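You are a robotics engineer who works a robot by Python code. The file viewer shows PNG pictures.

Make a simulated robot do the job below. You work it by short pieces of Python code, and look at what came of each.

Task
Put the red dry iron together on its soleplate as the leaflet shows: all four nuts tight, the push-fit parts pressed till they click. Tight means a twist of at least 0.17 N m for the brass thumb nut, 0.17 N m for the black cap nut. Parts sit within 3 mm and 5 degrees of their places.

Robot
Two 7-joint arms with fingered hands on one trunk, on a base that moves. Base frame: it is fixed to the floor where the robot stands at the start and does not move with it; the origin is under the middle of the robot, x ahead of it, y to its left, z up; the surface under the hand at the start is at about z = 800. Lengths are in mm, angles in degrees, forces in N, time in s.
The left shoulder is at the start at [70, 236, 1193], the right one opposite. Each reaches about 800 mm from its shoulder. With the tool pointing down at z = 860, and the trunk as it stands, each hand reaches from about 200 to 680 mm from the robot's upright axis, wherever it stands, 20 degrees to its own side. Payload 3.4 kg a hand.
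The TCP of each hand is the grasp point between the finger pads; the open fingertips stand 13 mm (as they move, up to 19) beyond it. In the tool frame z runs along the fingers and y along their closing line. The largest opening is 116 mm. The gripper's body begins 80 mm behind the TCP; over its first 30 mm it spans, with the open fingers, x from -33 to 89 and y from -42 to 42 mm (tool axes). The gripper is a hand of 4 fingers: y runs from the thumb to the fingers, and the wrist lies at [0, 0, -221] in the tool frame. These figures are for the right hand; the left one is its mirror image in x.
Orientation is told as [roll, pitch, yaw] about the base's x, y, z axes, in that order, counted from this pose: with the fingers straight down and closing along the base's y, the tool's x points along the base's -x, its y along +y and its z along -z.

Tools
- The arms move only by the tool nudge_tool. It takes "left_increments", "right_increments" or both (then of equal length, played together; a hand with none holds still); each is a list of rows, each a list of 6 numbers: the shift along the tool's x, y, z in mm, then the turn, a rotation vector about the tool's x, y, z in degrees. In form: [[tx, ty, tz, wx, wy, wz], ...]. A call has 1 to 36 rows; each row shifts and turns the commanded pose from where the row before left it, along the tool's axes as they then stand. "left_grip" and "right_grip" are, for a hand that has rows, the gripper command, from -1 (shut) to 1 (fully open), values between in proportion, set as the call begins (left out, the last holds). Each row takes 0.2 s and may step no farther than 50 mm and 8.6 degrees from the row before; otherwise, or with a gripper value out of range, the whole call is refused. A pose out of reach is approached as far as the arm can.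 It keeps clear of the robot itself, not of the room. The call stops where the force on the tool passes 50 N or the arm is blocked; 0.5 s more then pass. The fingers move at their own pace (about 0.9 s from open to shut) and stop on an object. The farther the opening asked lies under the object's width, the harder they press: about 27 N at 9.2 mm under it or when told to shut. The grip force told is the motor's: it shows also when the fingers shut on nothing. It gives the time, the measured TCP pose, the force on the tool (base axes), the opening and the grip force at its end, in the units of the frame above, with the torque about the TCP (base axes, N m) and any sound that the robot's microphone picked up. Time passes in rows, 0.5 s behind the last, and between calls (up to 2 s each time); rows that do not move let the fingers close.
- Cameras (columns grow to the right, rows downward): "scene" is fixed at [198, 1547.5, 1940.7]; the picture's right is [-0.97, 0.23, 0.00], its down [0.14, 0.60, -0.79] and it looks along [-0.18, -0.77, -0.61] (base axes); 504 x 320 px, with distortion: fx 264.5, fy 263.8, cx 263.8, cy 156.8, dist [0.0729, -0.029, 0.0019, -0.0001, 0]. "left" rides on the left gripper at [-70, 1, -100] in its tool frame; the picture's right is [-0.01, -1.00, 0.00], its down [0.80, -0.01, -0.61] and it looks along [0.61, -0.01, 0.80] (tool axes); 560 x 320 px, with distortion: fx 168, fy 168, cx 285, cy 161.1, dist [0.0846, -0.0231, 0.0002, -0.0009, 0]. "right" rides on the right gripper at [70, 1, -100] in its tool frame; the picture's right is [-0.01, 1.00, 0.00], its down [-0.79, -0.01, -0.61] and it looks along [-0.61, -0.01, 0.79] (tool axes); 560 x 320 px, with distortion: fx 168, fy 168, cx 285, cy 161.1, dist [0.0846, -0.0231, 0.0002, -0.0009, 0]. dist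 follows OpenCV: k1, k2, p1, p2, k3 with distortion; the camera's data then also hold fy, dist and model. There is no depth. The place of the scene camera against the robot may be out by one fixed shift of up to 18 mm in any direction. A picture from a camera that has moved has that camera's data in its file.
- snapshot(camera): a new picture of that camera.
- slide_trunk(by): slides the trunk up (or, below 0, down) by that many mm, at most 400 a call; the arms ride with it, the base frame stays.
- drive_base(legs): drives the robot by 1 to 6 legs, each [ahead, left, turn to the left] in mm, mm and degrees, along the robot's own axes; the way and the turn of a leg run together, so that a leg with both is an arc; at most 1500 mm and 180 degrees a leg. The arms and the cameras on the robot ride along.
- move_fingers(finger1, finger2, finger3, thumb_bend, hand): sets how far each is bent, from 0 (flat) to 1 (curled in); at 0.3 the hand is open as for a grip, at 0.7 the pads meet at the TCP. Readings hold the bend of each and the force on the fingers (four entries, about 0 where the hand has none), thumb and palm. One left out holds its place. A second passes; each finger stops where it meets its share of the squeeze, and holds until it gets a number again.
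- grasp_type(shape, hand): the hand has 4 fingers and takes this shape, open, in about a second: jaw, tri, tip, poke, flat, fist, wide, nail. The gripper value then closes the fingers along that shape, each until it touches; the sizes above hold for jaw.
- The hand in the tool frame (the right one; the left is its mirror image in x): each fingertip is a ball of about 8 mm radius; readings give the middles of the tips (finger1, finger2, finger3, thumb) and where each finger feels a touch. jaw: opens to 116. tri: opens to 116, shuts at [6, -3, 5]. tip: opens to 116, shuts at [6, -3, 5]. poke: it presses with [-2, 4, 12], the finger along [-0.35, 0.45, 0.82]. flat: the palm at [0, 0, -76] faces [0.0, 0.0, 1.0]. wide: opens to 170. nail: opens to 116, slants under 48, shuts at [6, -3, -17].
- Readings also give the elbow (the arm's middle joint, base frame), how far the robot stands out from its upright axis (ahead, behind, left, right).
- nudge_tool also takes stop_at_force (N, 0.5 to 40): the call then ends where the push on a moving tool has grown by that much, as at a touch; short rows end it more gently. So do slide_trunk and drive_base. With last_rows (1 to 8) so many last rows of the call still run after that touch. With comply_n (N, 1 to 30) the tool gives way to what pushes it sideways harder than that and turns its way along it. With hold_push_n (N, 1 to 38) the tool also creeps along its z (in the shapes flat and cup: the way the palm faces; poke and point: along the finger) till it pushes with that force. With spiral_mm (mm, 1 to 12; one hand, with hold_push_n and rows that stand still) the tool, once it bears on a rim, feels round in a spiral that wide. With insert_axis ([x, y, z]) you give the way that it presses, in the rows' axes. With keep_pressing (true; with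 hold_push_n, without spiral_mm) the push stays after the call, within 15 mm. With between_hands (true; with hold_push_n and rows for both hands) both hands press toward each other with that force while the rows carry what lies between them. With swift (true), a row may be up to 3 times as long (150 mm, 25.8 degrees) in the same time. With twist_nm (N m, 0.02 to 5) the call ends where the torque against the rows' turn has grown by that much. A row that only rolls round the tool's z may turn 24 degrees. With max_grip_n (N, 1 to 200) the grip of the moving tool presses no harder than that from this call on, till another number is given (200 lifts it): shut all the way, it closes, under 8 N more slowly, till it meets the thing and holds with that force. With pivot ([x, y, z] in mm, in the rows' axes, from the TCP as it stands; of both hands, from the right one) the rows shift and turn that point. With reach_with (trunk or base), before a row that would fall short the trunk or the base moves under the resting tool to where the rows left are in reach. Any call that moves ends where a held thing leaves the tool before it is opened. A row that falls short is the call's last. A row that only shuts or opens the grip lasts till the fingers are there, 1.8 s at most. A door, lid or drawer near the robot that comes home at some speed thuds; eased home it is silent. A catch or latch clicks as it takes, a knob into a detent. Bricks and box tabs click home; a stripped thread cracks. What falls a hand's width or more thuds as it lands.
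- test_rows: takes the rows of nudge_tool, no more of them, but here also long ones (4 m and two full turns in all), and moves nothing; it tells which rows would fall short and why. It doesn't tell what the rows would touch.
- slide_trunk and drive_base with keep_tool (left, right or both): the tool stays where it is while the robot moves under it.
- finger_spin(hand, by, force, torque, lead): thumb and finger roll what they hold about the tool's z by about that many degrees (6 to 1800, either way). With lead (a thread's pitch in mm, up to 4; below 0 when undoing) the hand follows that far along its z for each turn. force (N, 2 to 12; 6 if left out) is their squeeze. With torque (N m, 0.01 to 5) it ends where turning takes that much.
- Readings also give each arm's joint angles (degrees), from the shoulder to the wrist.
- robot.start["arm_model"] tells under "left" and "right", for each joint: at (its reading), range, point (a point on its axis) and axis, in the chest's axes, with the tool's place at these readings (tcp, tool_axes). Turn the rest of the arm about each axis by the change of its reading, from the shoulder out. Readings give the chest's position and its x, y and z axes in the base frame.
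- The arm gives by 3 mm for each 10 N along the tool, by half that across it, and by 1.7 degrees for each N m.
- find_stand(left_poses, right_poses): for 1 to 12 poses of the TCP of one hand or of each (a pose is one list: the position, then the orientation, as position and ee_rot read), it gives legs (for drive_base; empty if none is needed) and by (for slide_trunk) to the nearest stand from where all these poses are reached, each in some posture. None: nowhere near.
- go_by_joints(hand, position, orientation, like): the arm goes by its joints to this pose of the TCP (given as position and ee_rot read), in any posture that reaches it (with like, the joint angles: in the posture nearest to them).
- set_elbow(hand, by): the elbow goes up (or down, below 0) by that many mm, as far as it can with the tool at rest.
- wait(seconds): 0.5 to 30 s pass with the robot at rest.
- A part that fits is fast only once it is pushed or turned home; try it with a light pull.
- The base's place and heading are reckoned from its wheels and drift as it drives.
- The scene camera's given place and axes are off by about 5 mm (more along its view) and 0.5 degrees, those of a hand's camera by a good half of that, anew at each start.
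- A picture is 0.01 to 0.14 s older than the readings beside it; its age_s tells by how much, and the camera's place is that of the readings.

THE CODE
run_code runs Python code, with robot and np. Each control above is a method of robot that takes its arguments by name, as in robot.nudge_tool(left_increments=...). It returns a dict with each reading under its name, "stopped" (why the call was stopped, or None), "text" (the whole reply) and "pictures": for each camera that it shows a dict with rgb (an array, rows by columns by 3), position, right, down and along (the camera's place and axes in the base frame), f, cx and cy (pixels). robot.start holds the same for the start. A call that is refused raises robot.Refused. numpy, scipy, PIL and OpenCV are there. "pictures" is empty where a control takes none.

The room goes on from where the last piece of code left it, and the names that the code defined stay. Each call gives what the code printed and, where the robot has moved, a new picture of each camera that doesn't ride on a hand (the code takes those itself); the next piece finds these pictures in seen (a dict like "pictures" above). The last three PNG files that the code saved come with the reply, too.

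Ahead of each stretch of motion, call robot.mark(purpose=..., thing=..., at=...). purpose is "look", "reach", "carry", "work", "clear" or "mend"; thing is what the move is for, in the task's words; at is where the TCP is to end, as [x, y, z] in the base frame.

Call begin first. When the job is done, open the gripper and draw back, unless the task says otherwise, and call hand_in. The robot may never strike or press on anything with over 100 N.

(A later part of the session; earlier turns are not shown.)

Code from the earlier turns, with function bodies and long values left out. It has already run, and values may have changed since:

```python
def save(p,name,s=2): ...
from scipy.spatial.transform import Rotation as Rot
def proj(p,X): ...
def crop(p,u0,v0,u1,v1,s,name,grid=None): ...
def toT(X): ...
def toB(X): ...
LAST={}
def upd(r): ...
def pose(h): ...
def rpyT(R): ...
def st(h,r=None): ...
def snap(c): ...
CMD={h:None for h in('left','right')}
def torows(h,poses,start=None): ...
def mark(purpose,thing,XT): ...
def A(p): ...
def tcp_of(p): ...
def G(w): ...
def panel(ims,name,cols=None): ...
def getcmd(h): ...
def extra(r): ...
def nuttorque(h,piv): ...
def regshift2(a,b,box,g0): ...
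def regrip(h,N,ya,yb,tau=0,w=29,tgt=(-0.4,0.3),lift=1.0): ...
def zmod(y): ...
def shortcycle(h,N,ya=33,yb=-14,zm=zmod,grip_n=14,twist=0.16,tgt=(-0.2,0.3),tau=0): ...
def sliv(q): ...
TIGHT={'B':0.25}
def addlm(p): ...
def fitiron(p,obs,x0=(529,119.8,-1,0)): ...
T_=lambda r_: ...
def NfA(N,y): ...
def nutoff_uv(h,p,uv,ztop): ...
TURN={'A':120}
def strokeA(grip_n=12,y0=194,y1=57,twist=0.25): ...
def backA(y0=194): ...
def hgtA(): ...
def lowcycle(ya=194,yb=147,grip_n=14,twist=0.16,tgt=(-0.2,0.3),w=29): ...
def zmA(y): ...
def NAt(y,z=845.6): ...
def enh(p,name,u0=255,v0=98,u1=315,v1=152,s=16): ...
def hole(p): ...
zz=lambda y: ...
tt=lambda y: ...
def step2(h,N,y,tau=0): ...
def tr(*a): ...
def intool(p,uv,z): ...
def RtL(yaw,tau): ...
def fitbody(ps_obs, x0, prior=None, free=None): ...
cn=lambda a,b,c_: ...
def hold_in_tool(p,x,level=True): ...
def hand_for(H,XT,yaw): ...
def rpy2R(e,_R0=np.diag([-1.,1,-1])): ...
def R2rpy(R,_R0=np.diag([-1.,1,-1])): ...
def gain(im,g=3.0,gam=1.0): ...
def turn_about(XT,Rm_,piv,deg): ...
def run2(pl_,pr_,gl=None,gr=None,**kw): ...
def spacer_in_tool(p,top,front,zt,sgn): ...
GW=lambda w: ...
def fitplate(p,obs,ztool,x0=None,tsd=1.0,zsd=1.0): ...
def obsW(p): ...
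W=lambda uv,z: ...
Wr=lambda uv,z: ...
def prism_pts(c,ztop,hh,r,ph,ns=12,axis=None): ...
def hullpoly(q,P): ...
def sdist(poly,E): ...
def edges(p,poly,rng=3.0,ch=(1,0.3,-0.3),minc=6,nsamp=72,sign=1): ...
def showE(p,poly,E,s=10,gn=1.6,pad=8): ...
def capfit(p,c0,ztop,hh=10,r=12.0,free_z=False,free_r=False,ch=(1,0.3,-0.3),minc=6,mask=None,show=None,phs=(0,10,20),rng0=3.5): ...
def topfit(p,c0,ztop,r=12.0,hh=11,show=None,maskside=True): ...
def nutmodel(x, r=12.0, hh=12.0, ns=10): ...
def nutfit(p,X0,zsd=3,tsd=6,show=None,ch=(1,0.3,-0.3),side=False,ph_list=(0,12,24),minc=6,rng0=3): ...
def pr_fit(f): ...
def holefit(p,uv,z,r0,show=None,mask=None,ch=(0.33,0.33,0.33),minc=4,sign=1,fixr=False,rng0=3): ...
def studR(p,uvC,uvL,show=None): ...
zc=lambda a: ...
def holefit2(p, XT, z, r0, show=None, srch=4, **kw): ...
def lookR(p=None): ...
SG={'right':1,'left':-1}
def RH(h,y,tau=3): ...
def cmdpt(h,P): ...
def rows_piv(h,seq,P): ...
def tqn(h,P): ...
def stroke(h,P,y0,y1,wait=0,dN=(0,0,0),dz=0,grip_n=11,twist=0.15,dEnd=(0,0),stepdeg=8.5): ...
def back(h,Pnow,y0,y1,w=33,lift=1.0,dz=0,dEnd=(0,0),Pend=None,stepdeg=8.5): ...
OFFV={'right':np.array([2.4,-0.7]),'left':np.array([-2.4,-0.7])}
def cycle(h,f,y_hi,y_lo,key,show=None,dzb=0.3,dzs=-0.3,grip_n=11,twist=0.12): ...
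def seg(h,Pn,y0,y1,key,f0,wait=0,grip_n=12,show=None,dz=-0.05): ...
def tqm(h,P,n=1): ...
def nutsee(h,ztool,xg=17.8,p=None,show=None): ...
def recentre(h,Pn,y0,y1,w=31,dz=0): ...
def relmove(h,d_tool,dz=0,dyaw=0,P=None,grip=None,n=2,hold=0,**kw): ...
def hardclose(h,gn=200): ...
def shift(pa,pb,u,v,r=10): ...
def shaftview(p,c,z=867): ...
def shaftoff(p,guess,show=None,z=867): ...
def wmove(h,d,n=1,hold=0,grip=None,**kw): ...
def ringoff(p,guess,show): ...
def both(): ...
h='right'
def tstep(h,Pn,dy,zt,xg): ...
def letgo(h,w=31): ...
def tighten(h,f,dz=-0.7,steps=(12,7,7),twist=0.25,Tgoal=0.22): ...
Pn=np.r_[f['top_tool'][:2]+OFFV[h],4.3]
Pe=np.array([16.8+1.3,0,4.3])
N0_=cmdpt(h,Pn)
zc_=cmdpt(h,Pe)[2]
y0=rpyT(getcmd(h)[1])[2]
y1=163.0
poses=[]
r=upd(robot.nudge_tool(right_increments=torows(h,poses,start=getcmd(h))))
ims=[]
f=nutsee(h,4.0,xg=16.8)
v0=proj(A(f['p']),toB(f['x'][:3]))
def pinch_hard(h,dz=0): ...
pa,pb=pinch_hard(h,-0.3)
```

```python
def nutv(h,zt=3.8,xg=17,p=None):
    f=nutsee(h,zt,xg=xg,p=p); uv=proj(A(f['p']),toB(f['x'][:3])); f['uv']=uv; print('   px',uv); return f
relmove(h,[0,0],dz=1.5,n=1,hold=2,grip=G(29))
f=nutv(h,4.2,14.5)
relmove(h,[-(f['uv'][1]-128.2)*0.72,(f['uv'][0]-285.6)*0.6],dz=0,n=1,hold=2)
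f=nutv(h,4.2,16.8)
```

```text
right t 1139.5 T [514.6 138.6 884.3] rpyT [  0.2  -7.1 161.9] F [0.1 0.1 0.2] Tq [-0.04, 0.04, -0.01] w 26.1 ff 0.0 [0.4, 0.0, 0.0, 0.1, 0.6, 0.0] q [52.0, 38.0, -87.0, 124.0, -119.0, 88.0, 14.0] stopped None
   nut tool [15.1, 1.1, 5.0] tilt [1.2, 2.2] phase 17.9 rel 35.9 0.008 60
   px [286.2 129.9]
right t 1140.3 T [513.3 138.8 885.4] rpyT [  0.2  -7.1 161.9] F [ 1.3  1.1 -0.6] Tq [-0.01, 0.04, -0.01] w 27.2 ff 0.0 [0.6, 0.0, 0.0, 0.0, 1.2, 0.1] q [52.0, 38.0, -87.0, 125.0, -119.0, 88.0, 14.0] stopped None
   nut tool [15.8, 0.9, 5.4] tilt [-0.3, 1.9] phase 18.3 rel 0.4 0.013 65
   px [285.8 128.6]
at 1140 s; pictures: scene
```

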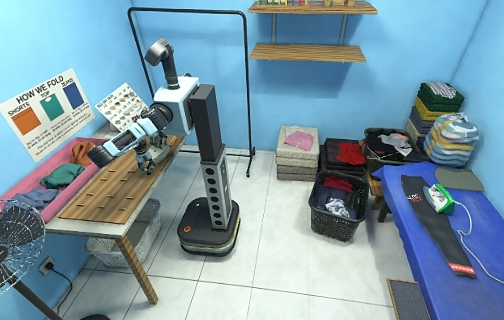

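```python
relmove(h,[-0.8,0],dz=-1.1,n=1,hold=1)
f=nutv(h,4.0,16.8); assert 127.3<f['uv'][1]<129.0
pa,pb=pinch_hard(h,0)
f=nutv(h,3.2,17.2,p=pb)
panel([gain(crop(p,226,80,346,200,4.5,None,10),1.5) for p in (pa,pb)],'P1.png',2)
```

```text
right t 1141.1 T [512.6 138.1 884.3] rpyT [  0.2  -7.1 162. ] F [0.8 1.1 0.4] Tq [0.01, 0.01, 0.04] w 26.1 ff 0.0 [0.7, 0.0, 0.0, 0.0, 1.9, 0.0] q [52.0, 38.0, -87.0, 125.0, -120.0, 88.0, 14.0] stopped None
   nut tool [17.9, 0.6, 4.5] tilt [0.1, 1.6] phase 18.2 rel 0.1 0.009 61
   px [285.4 126.3]
Traceback (most recent call last):
  File "code397", line 2, in <module>
    f=nutv(h,4.0,16.8); assert 127.3<f['uv'][1]<129.0
                               ^^^^^^^^^^^^^^^^^^^^^^
AssertionError
at 1141 s; pictures: scene
```

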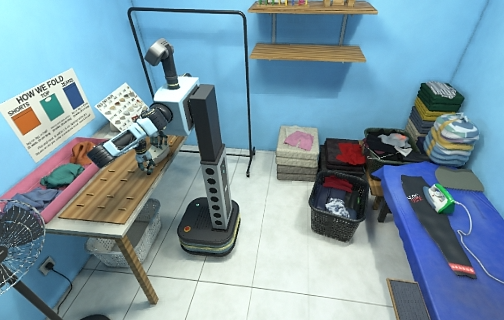

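```python
for k in range(3):
    e=(128.1-f['uv'][1])*0.72
    relmove(h,[np.clip(e*0.5,-0.6,0.6),0],dz=-0.4 if k==0 else 0,n=1,hold=1); f=nutv(h,4.0,17.0)
    if 127.4<f['uv'][1]<128.9: break
assert 127.4<f['uv'][1]<128.9
pa,pb=pinch_hard(h,0)
f=nutv(h,3.2,17.2,p=pb)
panel([gain(crop(p,226,80,346,200,4.5,None,10),1.5) for p in (pa,pb)],'P1.png',2)
```

```text
right t 1141.7 T [512.7 139.  884.4] rpyT [  0.2  -7.2 162. ] F [-0.3  2.1 -0.3] Tq [0.03, 0.0, 0.01] w 26.2 ff 0.0 [0.9, 0.0, 0.0, 0.0, 2.5, 0.1] q [52.0, 38.0, -87.0, 125.0, -119.0, 88.0, 14.0] stopped None
   nut tool [17.2, 0.7, 5.0] tilt [-0.2, 1.5] phase 19.9 rel 1.9 0.015 64
   px [285.5 127. ]
right t 1142.5 T [512.9 139.3 884. ] rpyT [  0.2  -7.2 161.9] F [-0.   0.6  0.2] Tq [0.01, -0.01, 0.05] w 26.2 ff 0.0 [1.2, 0.0, 0.1, 0.0, 2.4, 0.0] q [52.0, 38.0, -87.0, 125.0, -120.0, 88.0, 14.0] stopped None
   nut tool [17.0, 1.2, 4.7] tilt [0.5, 1.7] phase 17.7 rel 35.8 0.014 65
   px [286.3 127.5]
right t 1145.0 T [512.4 137.8 883. ] rpyT [  0.2  -7.2 162. ] F [-0.2  0.7 -0.1] Tq [-0.04, 0.06, 0.1] w 11.8 ff 26.5 [24.6, 0.1, 0.1, 0.0, 25.7, 0.1] q [52.0, 38.0, -88.0, 124.0, -120.0, 88.0, 14.0] stopped None
right t 1146.1 T [512.6 137.5 883.2] rpyT [  0.1  -7.2 162.1] F [-0.9  0.4  0.2] Tq [-0.01, -0.01, 0.04] w 17.4 ff 23.4 [23.3, 0.0, 0.0, 0.1, 23.2, 0.0] q [52.0, 38.0, -87.0, 125.0, -120.0, 88.0, 14.0] stopped None
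[0.64, 0.63, 0.57, 0.64] [[19.5, 17.0, 3.9], [-19.0, 17.8, 4.1], [-19.1, -27.0, 4.8], [19.4, -15.2, 3.3]]
   nut tool [18.3, 1.1, 3.3] tilt [0.2, 1.6] phase 18.0 rel 0.0 0.008 65
   px [286.2 126.5]
at 1146 s; pictures: scene, P1.png
```

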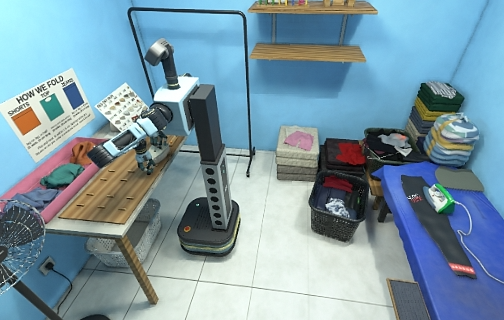

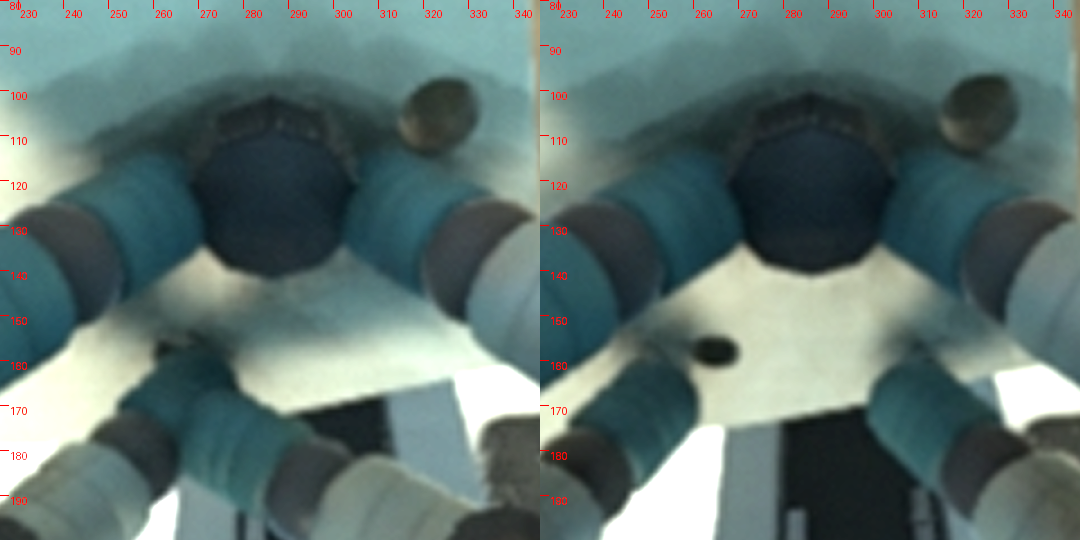

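```python
mark('work','black cap nut',toT(pose(h)[0]))
def tighten2(h,f,steps,Tgoal=0.23,adv=0.3):
    Pn=np.r_[f['top_tool'][:2]+OFFV[h],4.3]; p0=f['p']; uv=f['uv']; u0,v0=int(round(uv[0])),int(round(uv[1]))
    def off(p):
        g=p['rgb'].astype(float).mean(2)[v0+4:v0+26,u0-3:u0+4].mean(1); a=np.diff(g); k=np.argmax(a); w=np.clip(a-0.5*a[k],0,None); return (w*np.arange(len(a))).sum()/w.sum()
    o0=off(p0); out=[]; pics=[]; pc,Rc=getcmd(h); e=0
    for dy in steps:
        Rn_=Rot.from_euler('z',-dy,degrees=True).as_matrix()@Rc; a_=np.clip((128.0-(uv[1]+e))*0.25,-0.6,0.6)*SG[h]; dx=Rn_@[a_,0,0]; dx[2]=0; ps=(pc+Rc@Pn-Rn_@Pn+dx,Rn_)
        r=upd(robot.nudge_tool(**{h+'_increments':torows(h,[ps],start=(pc,Rc))})); pc,Rc=ps; T0=nuttorque(h,Pn); p=snap(h); pics.append(p); e=off(p)-o0
        out.append((LAST['clock'],'yaw',round(rpyT(pose(h)[1])[2],1),'T',T0,'v',round(uv[1]+e,1),toT(LAST[h+'_force']),LAST[h+'_finger forces'],r['stopped'])); extra(r)
        if T0>Tgoal:
            Ts=[T0]
            for i in range(2): r=upd(robot.wait(seconds=0.5)); extra(r); Ts.append(nuttorque(h,Pn))
            out.append(('held',Ts))
            if np.mean(Ts)>Tgoal-0.02: break
        if r['stopped'] or abs(uv[1]+e-128)>4.5 or np.hypot(*LAST[h+'_force'][:2])>8: break
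    letgo(h,36); pics.append(snap(h))
    for o in out: print(o)
    return pics
pics=tighten2(h,f,[3]*10)
panel([gain(crop(p,246,90,326,170,4,None,10),1.5) for p in pics],'P1.png',6)
for p in pics: f=nutv(h,3.0,17.8,p=p)
```

```text
right t 1151.8 T [518.2 143.  884.7] rpyT [ -0.1  -7.  147.3] F [0.4 0.  0.3] Tq [-0.03, 0.02, 0.01] w 36.2 ff 0.1 [0.1, 0.0, 0.0, 0.0, 0.0, 0.0] q [50.0, 39.0, -85.0, 125.0, -121.0, 87.0, 27.0] stopped None
(1147.6, 'yaw', np.float64(159.1), 'T', 0.108, 'v', np.float64(126.5), array([-0.4,  1.4, -0.1]), [23.8, 0.0, 0.0, 0.1, 28.2, 0.0], None)
(1148.3, 'yaw', np.float64(156.3), 'T', 0.147, 'v', np.float64(126.4), array([-2.1,  1.7,  0.2]), [23.4, 0.0, 0.0, 0.1, 24.8, 0.1], None)
(1149.0, 'yaw', np.float64(153.6), 'T', 0.15, 'v', np.float64(126.5), array([-4.2,  1.5, -0.6]), [23.6, 0.0, 0.0, 0.1, 26.9, 0.1], None)
(1149.8, 'yaw', np.float64(150.0), 'T', 0.013, 'v', np.float64(124.5), array([-6.7,  3.8, -0.2]), [21.2, 0.0, 0.0, 0.0, 25.8, 0.1], None)
(1150.4, 'yaw', np.float64(147.7), 'T', 0.13, 'v', np.float64(124.4), array([-9.6,  3.6, -0.3]), [25.0, 0.0, 0.0, 0.1, 28.2, 0.0], None)
   nut tool [18.4, 0.8, 3.2] tilt [0.7, 1.2] phase 17.6 rel 2.5 0.008 61
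   px [285.7 126.5]
   nut tool [18.4, 0.5, 3.6] tilt [0.2, 1.7] phase 17.2 rel 4.9 0.008 62
   px [285.3 126.3]
   nut tool [18.2, 0.4, 3.4] tilt [0.5, 1.3] phase 16.8 rel 7.2 0.009 65
   px [285.  126.6]
   nut tool [20.0, 0.4, 3.1] tilt [0.6, 1.1] phase 17.1 rel 11.1 0.012 62
   px [285.1 124.2]
   nut tool [20.2, 0.7, 3.0] tilt [1.1, 1.5] phase 17.2 rel 13.6 0.015 66
   px [285.5 124. ]
   nut tool [15.9, 1.6, 4.3] tilt [1.3, 0.7] phase 16.7 rel 13.4 0.016 70
   px [286.9 129.3]
at 1152 s; pictures: scene, P1.png
```

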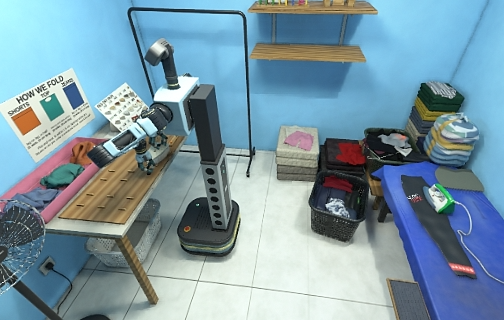

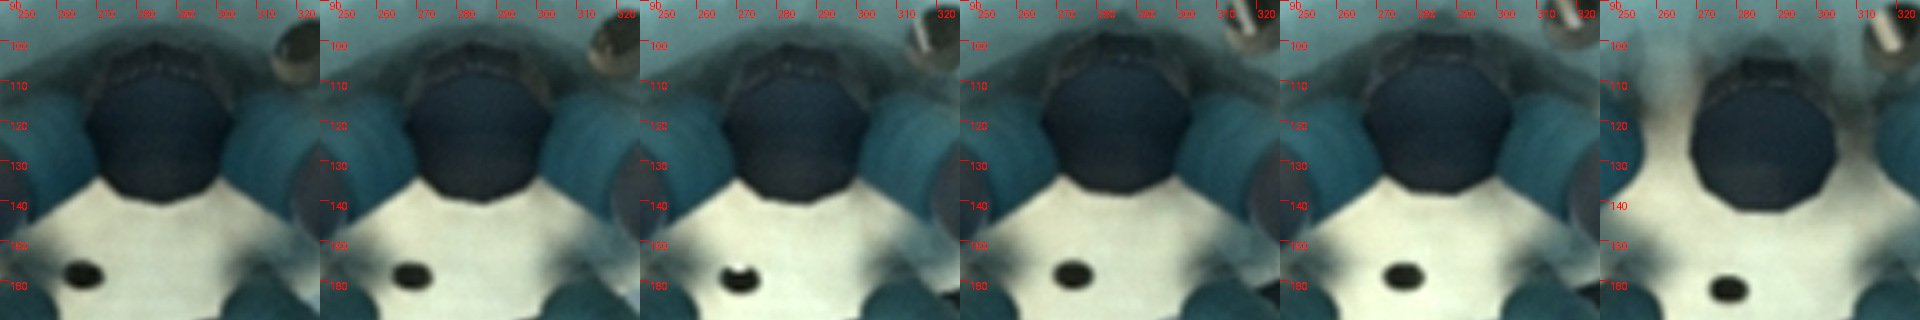

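```python
mark('mend','black cap nut',toT(pose(h)[0])+[-2,-4,0])
Pn=np.r_[f['top_tool'][:2]+OFFV[h],4.3]
relmove(h,[0,0.6],dz=0,dyaw=14.5,P=Pn,n=3,hold=2,grip=G(32))
f=nutv(h,4.4,16.0)
```

```text
right t 1153.2 T [515.2 139.4 884.3] rpyT [ -0.1  -7.1 161.6] F [-0.2  1.  -0.2] Tq [-0.04, 0.01, 0.0] w 31.9 ff 0.0 [0.0, 0.0, 0.1, 0.0, 0.0, 0.0] q [52.0, 38.0, -87.0, 125.0, -120.0, 88.0, 14.0] stopped None
   nut tool [16.7, 1.8, 5.0] tilt [1.0, 1.4] phase 17.4 rel 35.8 0.012 64
   px [287.2 127.6]
at 1153 s; pictures: scene
```

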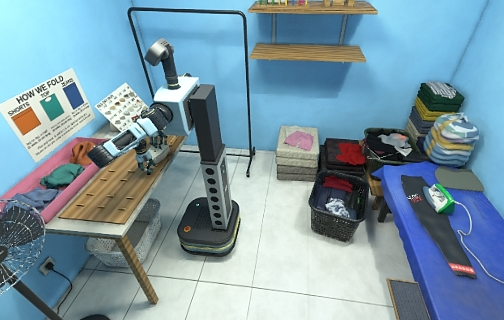

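```python
relmove(h,[0.45,0.5],dz=-0.8,n=1,hold=2); f=nutv(h,4.2,16.2)
for k in range(2):
    if 128.3<f['uv'][1]<129.6: break
    e=(129.0-f['uv'][1])*0.72; relmove(h,[np.clip(e*0.55,-0.6,0.6),0],n=1,hold=1); f=nutv(h,4.2,16.2)
assert 128.3<f['uv'][1]<129.6
pa,pb=pinch_hard(h,0)
f=nutv(h,3.2,17.0,p=pb)
panel([gain(crop(p,226,80,346,200,4.5,None,10),1.5) for p in (pa,pb)],'P1.png',2)
```

```text
right t 1153.9 T [515.  139.4 884.3] rpyT [ -0.1  -7.1 161.6] F [0.1 0.  1.2] Tq [-0.0, 0.04, -0.03] w 32.0 ff 0.0 [0.0, 0.0, 0.1, 0.0, 0.0, 0.1] q [52.0, 38.0, -87.0, 125.0, -120.0, 88.0, 14.0] stopped None
   nut tool [16.6, 1.1, 4.3] tilt [0.7, 1.4] phase 18.3 rel 0.7 0.01 67
   px [286.2 128.2]
right t 1155.2 T [515.7 139.1 884.2] rpyT [ -0.1  -7.1 161.6] F [ 0.6  0.4 -0.1] Tq [0.01, 0.0, -0.02] w 32.0 ff 0.0 [0.0, 0.0, 0.0, 0.1, 0.1, 0.1] q [52.0, 38.0, -87.0, 124.0, -120.0, 88.0, 14.0] stopped None
   nut tool [15.5, 0.9, 4.7] tilt [0.4, 1.8] phase 17.8 rel 0.2 0.012 65
   px [285.9 129.4]
right t 1158.1 T [516.1 139.2 883.7] rpyT [  0.   -7.1 161.7] F [1.1 1.  3.4] Tq [-0.2, -0.06, 0.03] w 13.1 ff 27.2 [26.9, 0.0, 0.1, 0.0, 28.3, 0.1] q [52.0, 38.0, -87.0, 124.0, -120.0, 88.0, 14.0] stopped None
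right t 1159.3 T [516.5 139.3 883.8] rpyT [  0.   -7.2 161.7] F [2.1 0.  5.6] Tq [-0.08, -0.22, 0.08] w 17.0 ff 25.5 [25.1, 0.1, 0.0, 0.1, 26.9, 0.0] q [52.0, 38.0, -87.0, 124.0, -120.0, 88.0, 13.0] stopped None
[0.65, 0.62, 0.58, 0.64] [[18.4, 15.9, 5.2], [-19.1, 18.9, 3.9], [-18.6, -26.8, 5.0], [19.7, -15.9, 3.9]]
   nut tool [13.0, 0.7, 4.7] tilt [1.1, 2.5] phase 16.9 rel 35.2 0.013 61
   px [285.6 132.8]
at 1159 s; pictures: scene, P1.png
```

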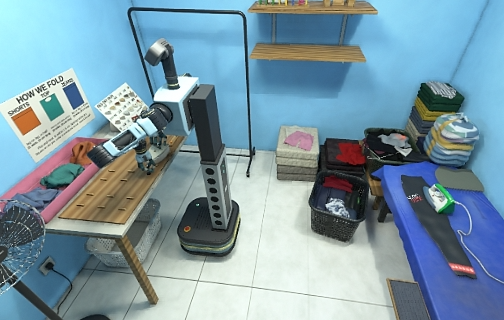

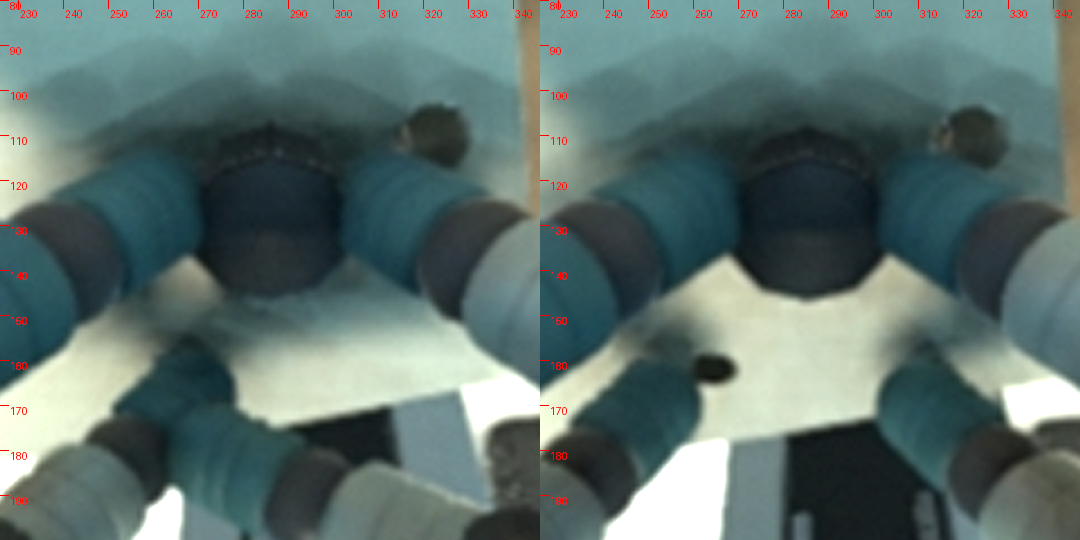

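```python
relmove(h,[0,0],dz=0.6,n=1,hold=4,grip=G(33)); f=nutv(h,4.6,14.0)
relmove(h,[-(f['uv'][1]-128.0)*0.72*0.75,(f['uv'][0]-285.6)*0.5],dz=-0.3,n=1,hold=2); f=nutv(h,4.2,16.4)
```

```text
right t 1163.2 T [516.3 138.8 884.4] rpyT [ -0.2  -7.1 161.6] F [0.2 0.1 0.3] Tq [0.02, -0.05, -0.01] w 34.0 ff 0.1 [0.0, 0.0, 0.0, 0.1, 0.0, 0.0] q [52.0, 38.0, -87.0, 124.0, -119.0, 88.0, 14.0] stopped None
   nut tool [14.1, 0.2, 5.2] tilt [1.7, 2.1] phase 16.6 rel 34.9 0.013 71
   px [284.8 131.1]
right t 1164.2 T [515.  138.9 884.6] rpyT [ -0.2  -7.1 161.6] F [-0.2 -0.1  0. ] Tq [-0.0, 0.04, 0.01] w 33.9 ff 0.0 [0.0, 0.0, 0.0, 0.1, 0.1, 0.0] q [52.0, 38.0, -87.0, 125.0, -120.0, 88.0, 14.0] stopped None
   nut tool [15.8, 0.4, 4.8] tilt [0.8, 1.4] phase 17.2 rel 35.7 0.01 64
   px [285.1 129.1]
at 1164 s; pictures: scene
```

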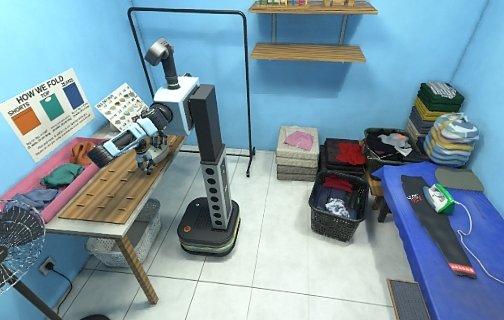

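```python
for k in range(3):
    e=(128.0-f['uv'][1])*0.72; relmove(h,[np.clip(e*0.5,-0.6,0.6),0],dz=-0.3 if k==0 else 0,n=1,hold=1); f=nutv(h,4.2,16.5)
    if 127.6<f['uv'][1]<128.45: break
assert 127.6<f['uv'][1]<128.45
pa,pb=pinch_hard(h,0)
f=nutv(h,3.2,17.0,p=pb)
panel([gain(crop(p,226,80,346,200,4.5,None,10),1.5) for p in (pa,pb)],'P1.png',2)
```

```text
right t 1164.9 T [512.6 138.6 883.5] rpyT [ -0.2  -7.1 161.6] F [-0.  -0.5  0.5] Tq [0.03, 0.01, 0.0] w 33.9 ff 0.0 [0.1, 0.1, 0.0, 0.0, 0.1, 0.0] q [52.0, 38.0, -87.0, 125.0, -120.0, 88.0, 14.0] stopped None
   nut tool [16.9, -0.0, 4.4] tilt [0.7, 1.6] phase 17.6 rel 36.0 0.01 65
   px [284.5 127.8]
right t 1167.4 T [513.2 138.8 883.6] rpyT [  0.2  -7.2 161.6] F [ 0.9  1.4 -2.5] Tq [0.09, 0.16, 0.06] w 14.9 ff 26.8 [24.3, 0.0, 0.0, 0.0, 25.8, 0.0] q [52.0, 38.0, -87.0, 124.0, -120.0, 88.0, 14.0] stopped None
right t 1168.5 T [512.9 138.6 883.9] rpyT [ -0.1  -7.3 161.8] F [-1.5 -0.9  1.4] Tq [0.08, -0.11, 0.04] w 17.4 ff 23.7 [23.6, 0.1, 0.0, 0.0, 24.0, 0.0] q [52.0, 38.0, -87.0, 125.0, -120.0, 88.0, 14.0] stopped None
[0.65, 0.61, 0.57, 0.63] [[19.0, 14.9, 4.0], [-18.8, 21.0, 4.5], [-19.0, -26.3, 4.5], [19.2, -16.8, 4.3]]
   nut tool [18.1, -0.4, 3.2] tilt [0.4, 1.8] phase 17.9 rel 0.1 0.01 64
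   px [283.9 126.9]
at 1169 s; pictures: scene, P1.png
```

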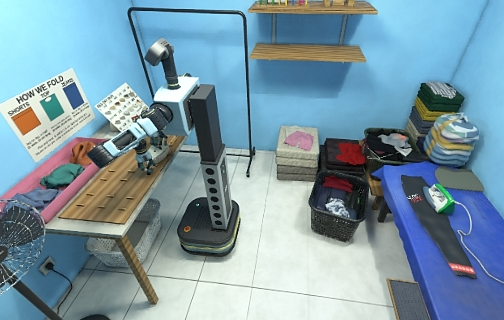

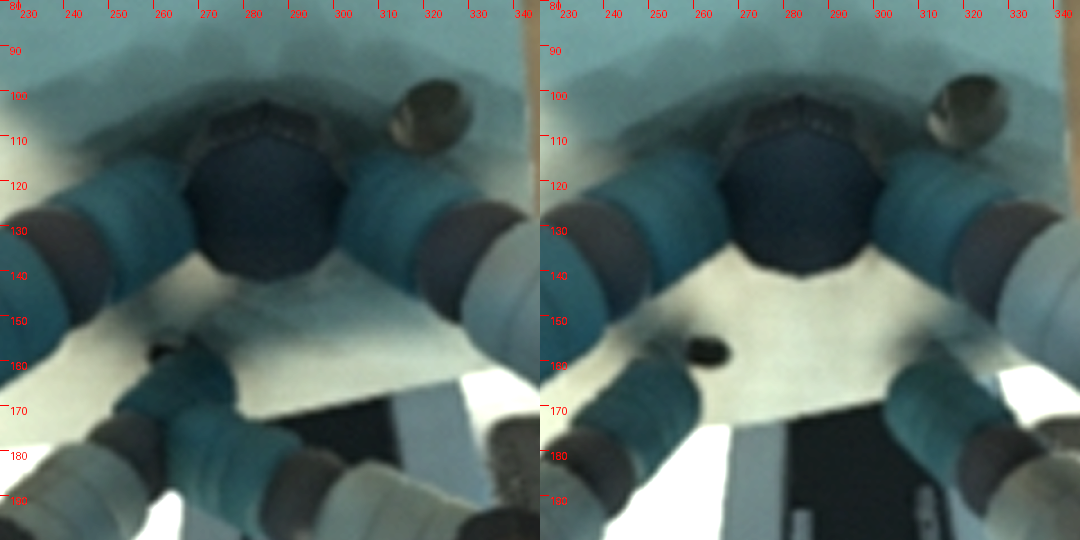

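```python
mark('work','black cap nut',toT(pose(h)[0]))
def tighten3(h,f,steps,Tgoal=0.21,nread=3,advk=0.2):
    Pn=np.r_[f['top_tool'][:2]+OFFV[h],4.3]; p0=f['p']; uv=f['uv']; u0,v0=int(round(uv[0])),int(round(uv[1]))
    def off(p):
        g=p['rgb'].astype(float).mean(2)[v0+4:v0+26,u0-3:u0+4].mean(1); a=np.diff(g); k=np.argmax(a); w=np.clip(a-0.5*a[k],0,None); return (w*np.arange(len(a))).sum()/w.sum()
    o0=off(p0); out=[]; pics=[]; pc,Rc=getcmd(h); e=0; vn=VN[h]
    for i,dy in enumerate(steps):
        Rn_=Rot.from_euler('z',-dy,degrees=True).as_matrix()@Rc; a_=np.clip((vn-(uv[1]+e))*advk,-0.5,0.5)*SG[h]; dx=Rn_@[a_,0,0]; dx[2]=0; ps=(pc+Rc@Pn-Rn_@Pn+dx,Rn_)
        r=upd(robot.nudge_tool(**{h+'_increments':torows(h,[ps],start=(pc,Rc))})); pc,Rc=ps; Ts=[nuttorque(h,Pn)]; extra(r); stp=r['stopped']
        p=snap(h); e=off(p)-o0
        if i>0 and Ts[0]>0.1 and abs(e)<1.5:
            for j in range(nread-1): r=upd(robot.wait(seconds=0.5)); extra(r); Ts.append(nuttorque(h,Pn))
            p=snap(h); e=off(p)-o0
        pics.append(p); F=np.array(LAST[h+'_force'])
        out.append((LAST['clock'],'yaw',float(round(rpyT(pose(h)[1])[2],1)),'T',Ts,round(float(np.mean(Ts)),3),'v',float(round(uv[1]+e,1)),'Ftool',np.round(pose(h)[1].T@F,1).tolist(),LAST[h+'_finger forces'],stp))
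        if stp or (len(Ts)>1 and np.mean(Ts)>Tgoal) or abs(uv[1]+e-vn)>3.0 or np.hypot(*F[:2])>8: break
    letgo(h,36); pics.append(snap(h))
    for o in out: print(o)
    return pics
VN={'right':127.8}
pics=tighten3(h,f,[4,3,1.5,1.5,1.5,1.5,1.5,1.5,1.5,1.5])
panel([gain(crop(p,246,90,326,170,4,None,10),1.5) for p in pics],'P1.png',6)
for p in pics: f=nutv(h,3.2,17.8,p=p)
```

```text
right t 1183.5 T [516.2 145.  882.7] rpyT [  0.   -6.9 142.5] F [-0.2 -1.1  1.8] Tq [0.01, -0.06, 0.0] w 33.4 ff 0.1 [0.3, 0.0, 0.0, 0.0, 1.1, 0.1] q [49.0, 38.0, -84.0, 125.0, -122.0, 88.0, 32.0] stopped None
(1169.5, 'yaw', 158.1, 'T', [0.073], 0.073, 'v', 127.1, 'Ftool', [-4.0, 0.4, 0.8], [25.2, 0.0, 0.0, 0.0, 24.3, 0.1], None)
(1171.5, 'yaw', 154.6, 'T', [0.132, 0.086, 0.083], 0.1, 'v', 126.9, 'Ftool', [-4.1, 1.5, 0.3], [24.0, 0.0, 0.0, 0.0, 22.9, 0.1], None)
(1173.5, 'yaw', 153.3, 'T', [0.145, 0.11, 0.082], 0.112, 'v', 126.8, 'Ftool', [-3.9, 2.5, -2.0], [24.3, 0.0, 0.0, 0.1, 23.2, 0.0], None)
(1175.2, 'yaw', 151.9, 'T', [0.151, 0.127, 0.118], 0.132, 'v', 127.4, 'Ftool', [-3.6, 2.9, 1.1], [25.5, 0.0, 0.0, 0.0, 23.8, 0.0], None)
(1177.2, 'yaw', 150.2, 'T', [0.148, 0.1, 0.086], 0.111, 'v', 127.7, 'Ftool', [-1.0, 0.4, -1.6], [25.1, 0.0, 0.1, 0.0, 24.8, 0.0], None)
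(1179.3, 'yaw', 148.7, 'T', [0.13, 0.064, 0.128], 0.107, 'v', 128.1, 'Ftool', [-0.9, 1.0, -0.5], [25.1, 0.0, 0.1, 0.0, 24.3, 0.0], None)
(1179.9, 'yaw', 147.5, 'T', [0.165], 0.165, 'v', 128.6, 'Ftool', [-0.4, 1.9, -0.9], [24.6, 0.0, 0.0, 0.0, 24.2, 0.1], None)
(1180.7, 'yaw', 145.6, 'T', [0.124], 0.124, 'v', 128.7, 'Ftool', [-0.8, 0.8, 0.1], [25.5, 0.0, 0.0, 0.0, 24.0, 0.0], None)
(1181.4, 'yaw', 144.3, 'T', [0.158], 0.158, 'v', 128.8, 'Ftool', [-2.1, 1.6, -0.1], [27.0, 0.1, 0.1, 0.1, 24.1, 0.1], None)
(1182.3, 'yaw', 142.8, 'T', [0.12], 0.12, 'v', 128.8, 'Ftool', [-0.3, 0.6, -0.3], [25.1, 0.0, 0.1, 0.0, 23.7, 0.0], None)
   nut tool [17.9, -0.4, 3.4] tilt [0.6, 1.4] phase 17.6 rel 3.6 0.012 64
   px [283.9 127.1]
   nut tool [18.0, -0.3, 3.3] tilt [0.7, 1.3] phase 14.8 rel 4.1 0.015 59
   px [284.1 127. ]
   nut tool [18.0, -0.2, 3.3] tilt [0.5, 1.6] phase 12.7 rel 3.4 0.011 62
   px [284.1 127. ]
   nut tool [17.7, -0.2, 3.6] tilt [0.7, 1.7] phase 12.6 rel 4.8 0.01 58
   px [284.1 127.2]
   nut tool [17.4, -0.4, 3.4] tilt [0.2, 1.5] phase 14.0 rel 7.7 0.012 63
   px [283.9 127.7]
   nut tool [17.1, -0.4, 3.4] tilt [1.0, 1.6] phase 12.7 rel 7.9 0.008 57
   px [283.9 128.2]
   nut tool [16.6, -0.6, 3.7] tilt [0.5, 1.4] phase 12.6 rel 9.3 0.01 63
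   px [283.6 128.6]
   nut tool [16.6, -0.5, 3.5] tilt [0.5, 1.1] phase 11.3 rel 9.8 0.008 63
   px [283.8 128.9]
   nut tool [16.1, -0.5, 3.7] tilt [0.7, 1.5] phase 11.0 rel 10.8 0.01 60
   px [283.8 129.4]
   nut tool [16.2, -0.4, 3.6] tilt [0.9, 1.2] phase 9.2 rel 10.4 0.013 58
   px [283.9 129.3]
   nut tool [16.0, -0.5, 3.8] tilt [1.6, 1.1] phase 9.2 rel 10.6 0.014 67
   px [283.8 129.4]
at 1184 s; pictures: scene, P1.png
```

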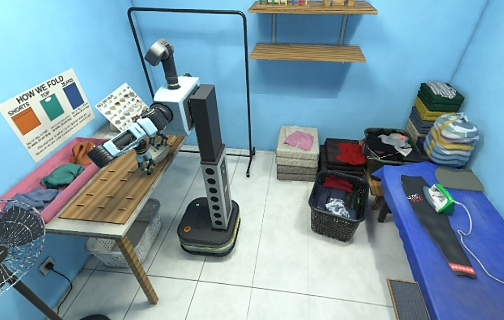

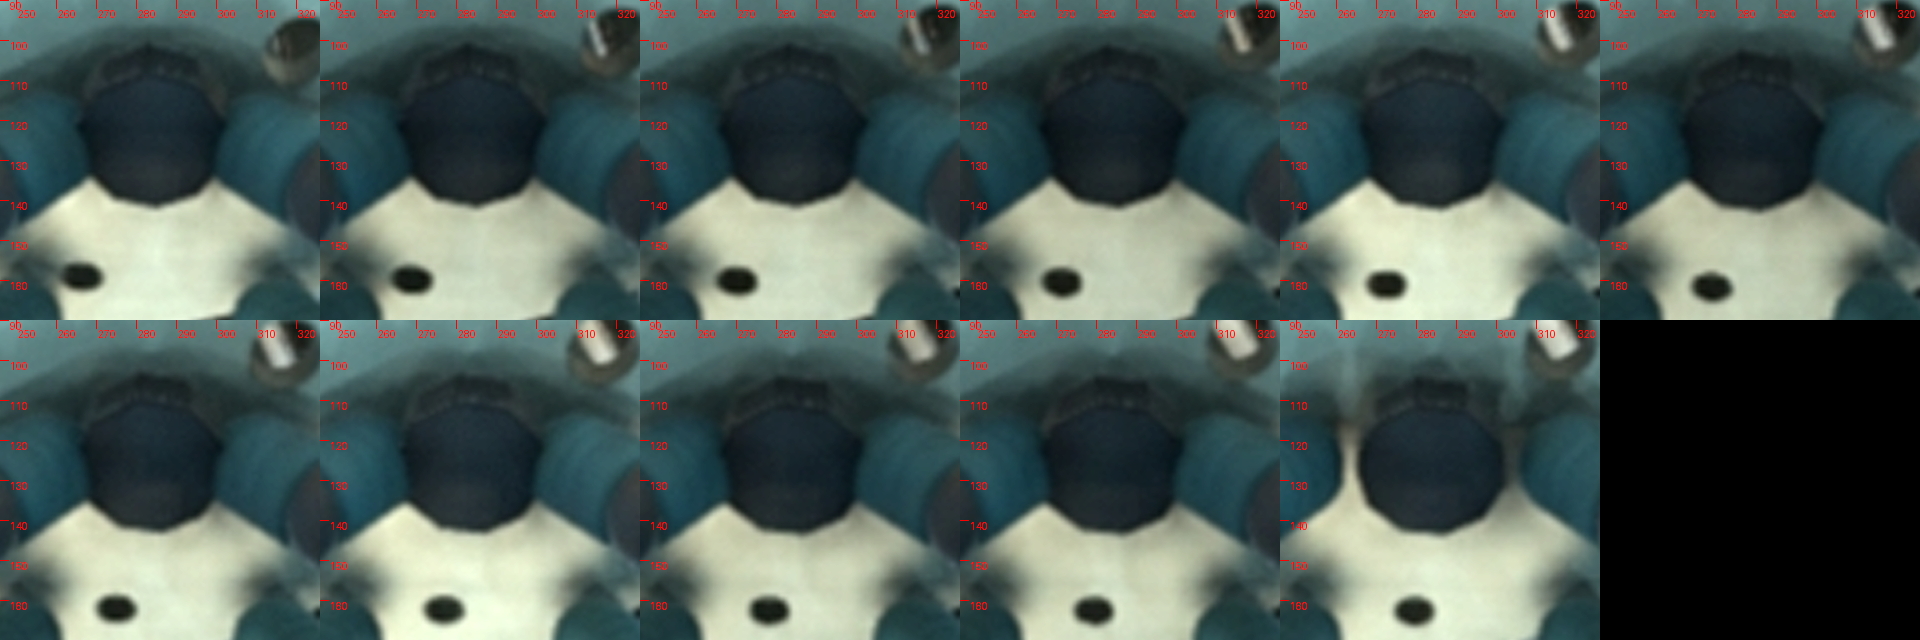

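```python
def ironyaw(p,show=None):
    t,R=tcp_of(p); f=nutsee(h,3.5,xg=17,p=p); n=f['x'][:2]
    l=holefit2(p,n+[-33,28],867,4.7,show,srch=5); hh=holefit2(p,n+[0,-25.5],867,5.6,show,srch=4)
    a=np.degrees(np.arctan2(*(l[:2]-hh[:2])[::-1])); print(p['id'],'nut',n.round(1),'lamp',l.round(1),'handle',hh.round(1),'dir',round(a,2),'phase-dir',round((f['x'][5]-a)%36,1)); return a
ims=[]
for p in (pb,pics[2],pics[6],pics[-1]): ironyaw(p,ims)
panel([i.resize((240,240)) for i in ims],'P1.png',8); save(pics[-1],'r.png',2)
```

```text
nut tool [18.1, -0.4, 3.2] tilt [0.4, 1.8] phase 17.8 rel 0.1 0.009 64
592 nut [528. 134.] lamp [496.6 163.8   4.3] handle [528.5 108.1   5.9] dir 119.75 phase-dir 6.1
   nut tool [18.0, -0.3, 3.3] tilt [0.3, 1.7] phase 12.9 rel 3.6 0.009 59
597 nut [528.  134.6] lamp [496.9 164.5   4.3] handle [528.4 108.7   5.8] dir 119.47 phase-dir 1.4
   nut tool [16.6, -0.6, 3.8] tilt [0.6, 1.4] phase 12.7 rel 9.3 0.011 64
604 nut [528.2 133.4] lamp [497.4 163.    4.3] handle [528.7 107.4   5.9] dir 119.4 phase-dir 1.3
   nut tool [16.1, -0.4, 3.8] tilt [1.5, 1.0] phase 10.2 rel 11.6 0.015 69
608 nut [527.3 136.3] lamp [496.7 165.3   4.4] handle [528.3 109.9   5.8] dir 119.74 phase-dir 34.5
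at 1184 s; pictures: P1.png, r.png
```

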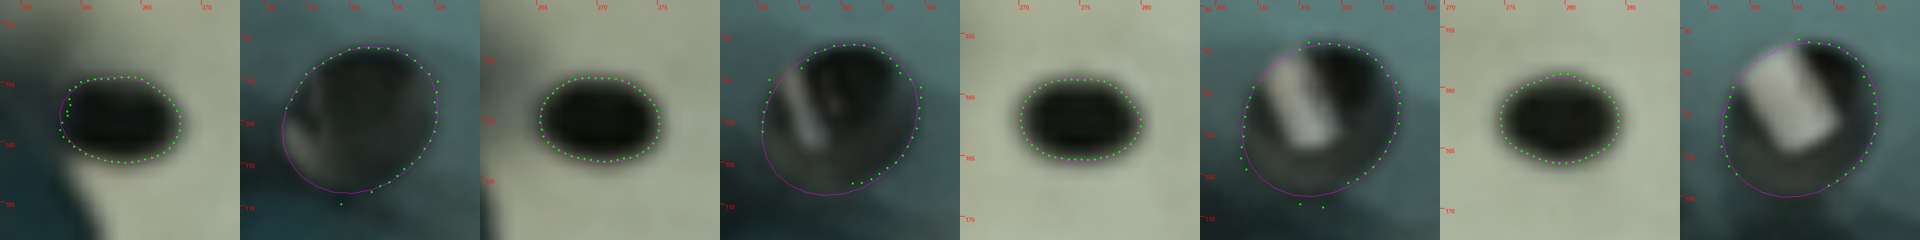

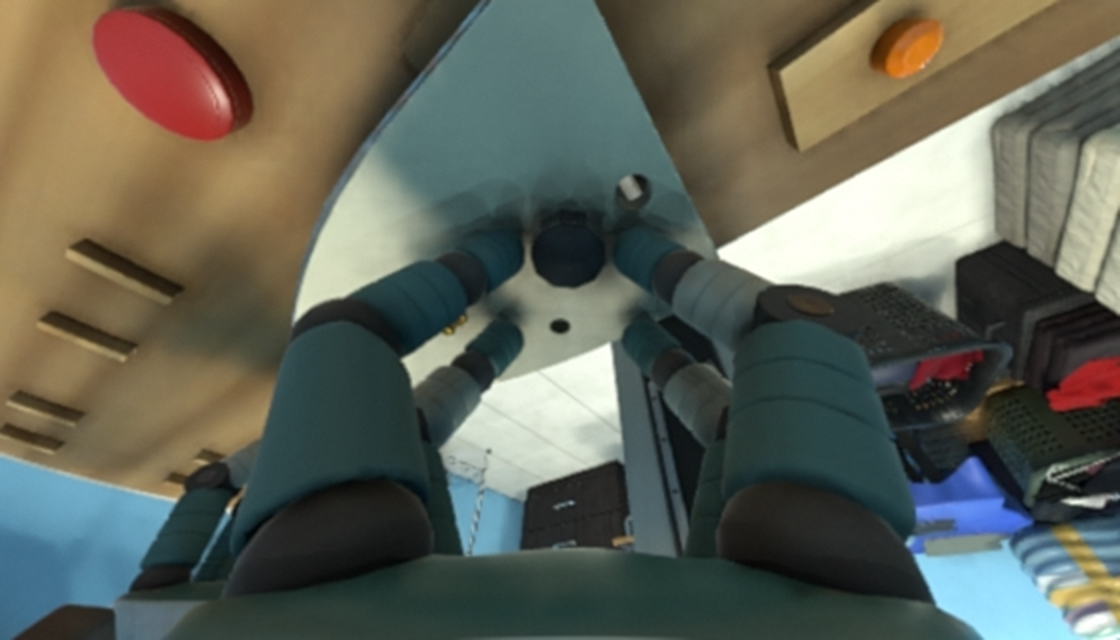

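```python
mark('work','black cap nut',toT(pose(h)[0])+[-1,-3,0])
f=nutv(h,3.8,16.2); Pn=np.r_[f['top_tool'][:2]+OFFV[h],4.3]; rel=(f['x'][5]-f['yaw'])%36
relmove(h,[-(f['uv'][1]-128.1)*0.5,(f['uv'][0]-285.6)*0.5],dz=0.4,dyaw=rel,P=Pn,n=2,hold=2,grip=G(33))
f=nutv(h,4.2,16.5)
def centre(h,f,lo=127.6,hi=128.5,zt=4.2):
    for k in range(3):
        if lo<f['uv'][1]<hi: break
        e=((lo+hi)/2-f['uv'][1])*0.72*SG[h]; relmove(h,[e*0.5 if abs(e)<1.2 else e-0.6*np.sign(e),0],n=1,hold=1); f=nutv(h,zt,16.5)
    assert lo<f['uv'][1]<hi
    return f
f=centre(h,f)
```

```text
nut tool [16.2, -0.5, 3.5] tilt [1.0, 1.0] phase 9.7 rel 11.2 0.013 62
   px [283.8 129.4]
right t 1184.8 T [514.9 143.2 884.5] rpyT [ -0.1  -7.  153.8] F [-0.1 -0.7 -0.9] Tq [0.02, -0.02, 0.01] w 32.3 ff 0.1 [0.0, 0.0, 0.1, 0.0, 0.1, 0.1] q [51.0, 38.0, -86.0, 125.0, -121.0, 88.0, 21.0] stopped None
   nut tool [16.4, 0.7, 4.4] tilt [0.4, 1.6] phase 8.8 rel 35.1 0.014 69
   px [285.6 128.5]
at 1185 s; pictures: scene
```

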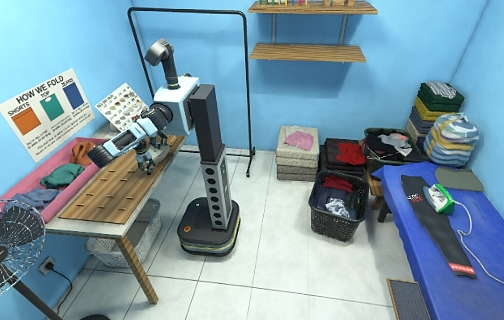

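```python
def brisk(h,f,turns=(30,22,22),twist=0.25,shift0=(0,0),dz=0,step=7.5):
    Pn=np.r_[f['top_tool'][:2]+OFFV[h],4.3]; p0=f['p']; uv=f['uv']; u0,v0=int(round(uv[0])),int(round(uv[1]))
    def off(p):
        g=p['rgb'].astype(float).mean(2)[v0+4:v0+26,u0-3:u0+4].mean(1); a=np.diff(g); k=np.argmax(a); w=np.clip(a-0.5*a[k],0,None); return (w*np.arange(len(a))).sum()/w.sum()
    o0=off(p0); out=[]; pics=[]; vn=VN[h]
    Rt=pose(h)[1]; d=(Rt.T@[0,0,dz]+[shift0[0],shift0[1],0]).tolist()
    r=upd(robot.nudge_tool(**{h+'_increments':[d+[0,0,0]]+[[0]*6]*5,h+'_grip':-1},max_grip_n=200)); extra(r)
    for i in range(3):
        if min(LAST[h+'_finger forces'][0],LAST[h+'_finger forces'][4])>19: break
        r=upd(robot.wait(seconds=0.5)); extra(r)
    r=upd(robot.move_fingers(finger2=0.58,finger3=0.58,hand=h)); extra(r); p=snap(h); pics.append(p); e=off(p)-o0
    out.append(('closed',LAST['clock'],'v',float(round(uv[1]+e,1)),np.round(pose(h)[1].T@np.array(LAST[h+'_force']),1).tolist(),LAST[h+'_finger forces']))
    if abs(uv[1]+e-vn)<2.4 and min(LAST[h+'_finger forces'][0],LAST[h+'_finger forces'][4])>19:
        pc,Rc=getcmd(h)
        for i,dy in enumerate(turns):
            n=int(np.ceil(dy/step)); poses=[]; a_=np.clip((vn-uv[1])*0.72,-0.6,0.6)*SG[h] if i==0 else np.clip((vn-uv[1]-e)*0.3,-0.5,0.5)*SG[h]; dx=Rc@[a_,0,0]; dx[2]=0
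            for k in range(1,n+1):
                Rn_=Rot.from_euler('z',-dy*k/n,degrees=True).as_matrix()@Rc; poses.append((pc+Rc@Pn-Rn_@Pn+dx,Rn_))
            r=upd(robot.nudge_tool(**{h+'_increments':torows(h,poses,start=(pc,Rc))},twist_nm=twist,stop_at_force=9)); pc,Rc=poses[-1]; T0=nuttorque(h,Pn); p=snap(h); pics.append(p); e=off(p)-o0; F=np.array(LAST[h+'_force'])
            out.append((LAST['clock'],'yaw',float(round(rpyT(pose(h)[1])[2],1)),'T',T0,'v',float(round(uv[1]+e,1)),np.round(pose(h)[1].T@F,1).tolist(),LAST[h+'_finger forces'],r['stopped'])); extra(r)
            if r['stopped'] or T0>0.22 or abs(uv[1]+e-vn)>2.8 or np.hypot(*F[:2])>8: break
    letgo(h,36); pics.append(snap(h)); CMD[h]=None
    for o in out: print(o)
    return pics
VN['right']=128.5
pics=brisk(h,f,shift0=(-0.2,0),dz=-0.3)
panel([gain(crop(p,246,90,326,170,4,None,10),1.5) for p in pics],'P1.png',6)
for p in pics: f=nutv(h,3.2,17.2,p=p)
```

```text
right t 1190.8 T [520.8 150.9 883.7] rpyT [  0.   -7.1 123.6] F [-0.2 -0.5  0.7] Tq [-0.02, 0.02, -0.01] w 31.4 ff 0.0 [0.5, 0.1, 0.0, 0.0, 0.9, 0.0] q [45.0, 38.0, -81.0, 126.0, -125.0, 88.0, 49.0] stopped None
('closed', 1187.8, 'v', 128.3, [-1.3, 0.5, -0.5], [28.5, 0.0, 0.0, 0.0, 29.2, 0.0])
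(1189.7, 'yaw', 123.6, 'T', 0.086, 'v', 123.6, [-4.5, 1.0, 0.6], [25.9, 0.0, 0.0, 0.0, 28.5, 0.0], None)
   nut tool [17.1, 1.3, 3.5] tilt [0.9, 1.6] phase 9.4 rel 35.7 0.011 65
   px [286.5 128.2]
   nut tool [21.2, 1.1, 2.7] tilt [1.3, 0.7] phase 8.3 rel 28.6 0.017 57
   px [286.2 122.8]
   nut tool [18.5, 1.1, 3.4] tilt [0.9, 0.8] phase 7.5 rel 27.9 0.009 59
   px [286.2 126.2]
at 1191 s; pictures: scene, P1.png
```

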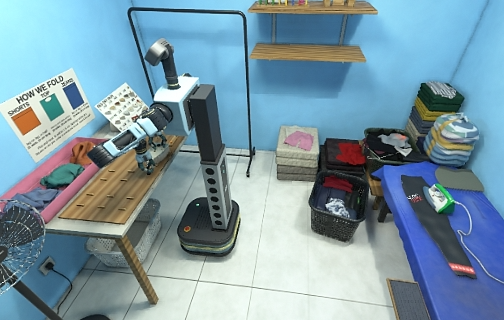

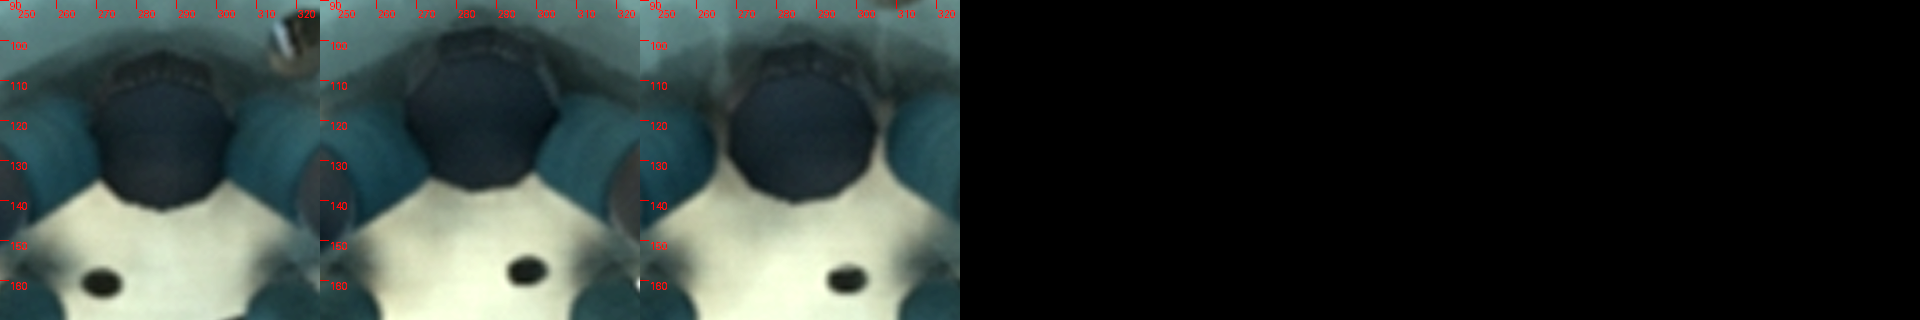

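```python
print(TIGHT,TURN)
f=nutv(h,3.6,18.3); Pn=np.r_[f['top_tool'][:2]+OFFV[h],4.3]; rel=(f['x'][5]-f['yaw'])%36
relmove(h,[-(f['uv'][1]-128.1)*0.5,(f['uv'][0]-285.6)*0.5],dz=0.3,dyaw=rel,P=Pn,n=4,hold=2,grip=G(33))
f=nutv(h,4.2,16.5); f=centre(h,f)
```

```text
{'B': 0.25} {'A': 2038.1478378694346, 'R': np.float64(2058.0)}
   nut tool [18.4, 1.2, 3.5] tilt [1.4, 0.6] phase 6.9 rel 27.3 0.011 55
   px [286.3 126.2]
right t 1192.2 T [515.  142.3 883.7] rpyT [  0.   -7.1 151. ] F [1.2 0.2 0. ] Tq [0.01, 0.03, 0.0] w 29.8 ff 0.1 [0.1, 0.1, 0.0, 0.0, 1.2, 0.1] q [50.0, 39.0, -85.0, 125.0, -121.0, 88.0, 24.0] stopped None
   nut tool [17.4, -0.1, 4.1] tilt [1.0, 1.7] phase 8.2 rel 1.1 0.011 64
   px [284.4 127.3]
right t 1192.7 T [515.1 142.3 883.8] rpyT [  0.   -7.1 151. ] F [ 0.8  0.6 -0.7] Tq [-0.01, -0.01, 0.06] w 29.5 ff 0.2 [0.0, 0.1, 0.0, 0.1, 1.2, 0.0] q [50.0, 39.0, -85.0, 125.0, -121.0, 88.0, 24.0] stopped None
   nut tool [17.1, -0.1, 4.3] tilt [1.1, 1.0] phase 8.9 rel 1.9 0.008 60
   px [284.3 127.6]
right t 1193.2 T [515.1 142.3 883.8] rpyT [  0.   -7.1 151. ] F [0.2 1.  0.5] Tq [-0.02, -0.03, 0.0] w 29.5 ff 0.0 [0.0, 0.0, 0.1, 0.1, 1.0, 0.0] q [50.0, 39.0, -85.0, 125.0, -121.0, 88.0, 24.0] stopped None
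   nut tool [17.0, -0.2, 4.4] tilt [0.7, 1.4] phase 8.7 rel 1.7 0.008 59
   px [284.2 127.6]
at 1193 s; pictures: scene
```

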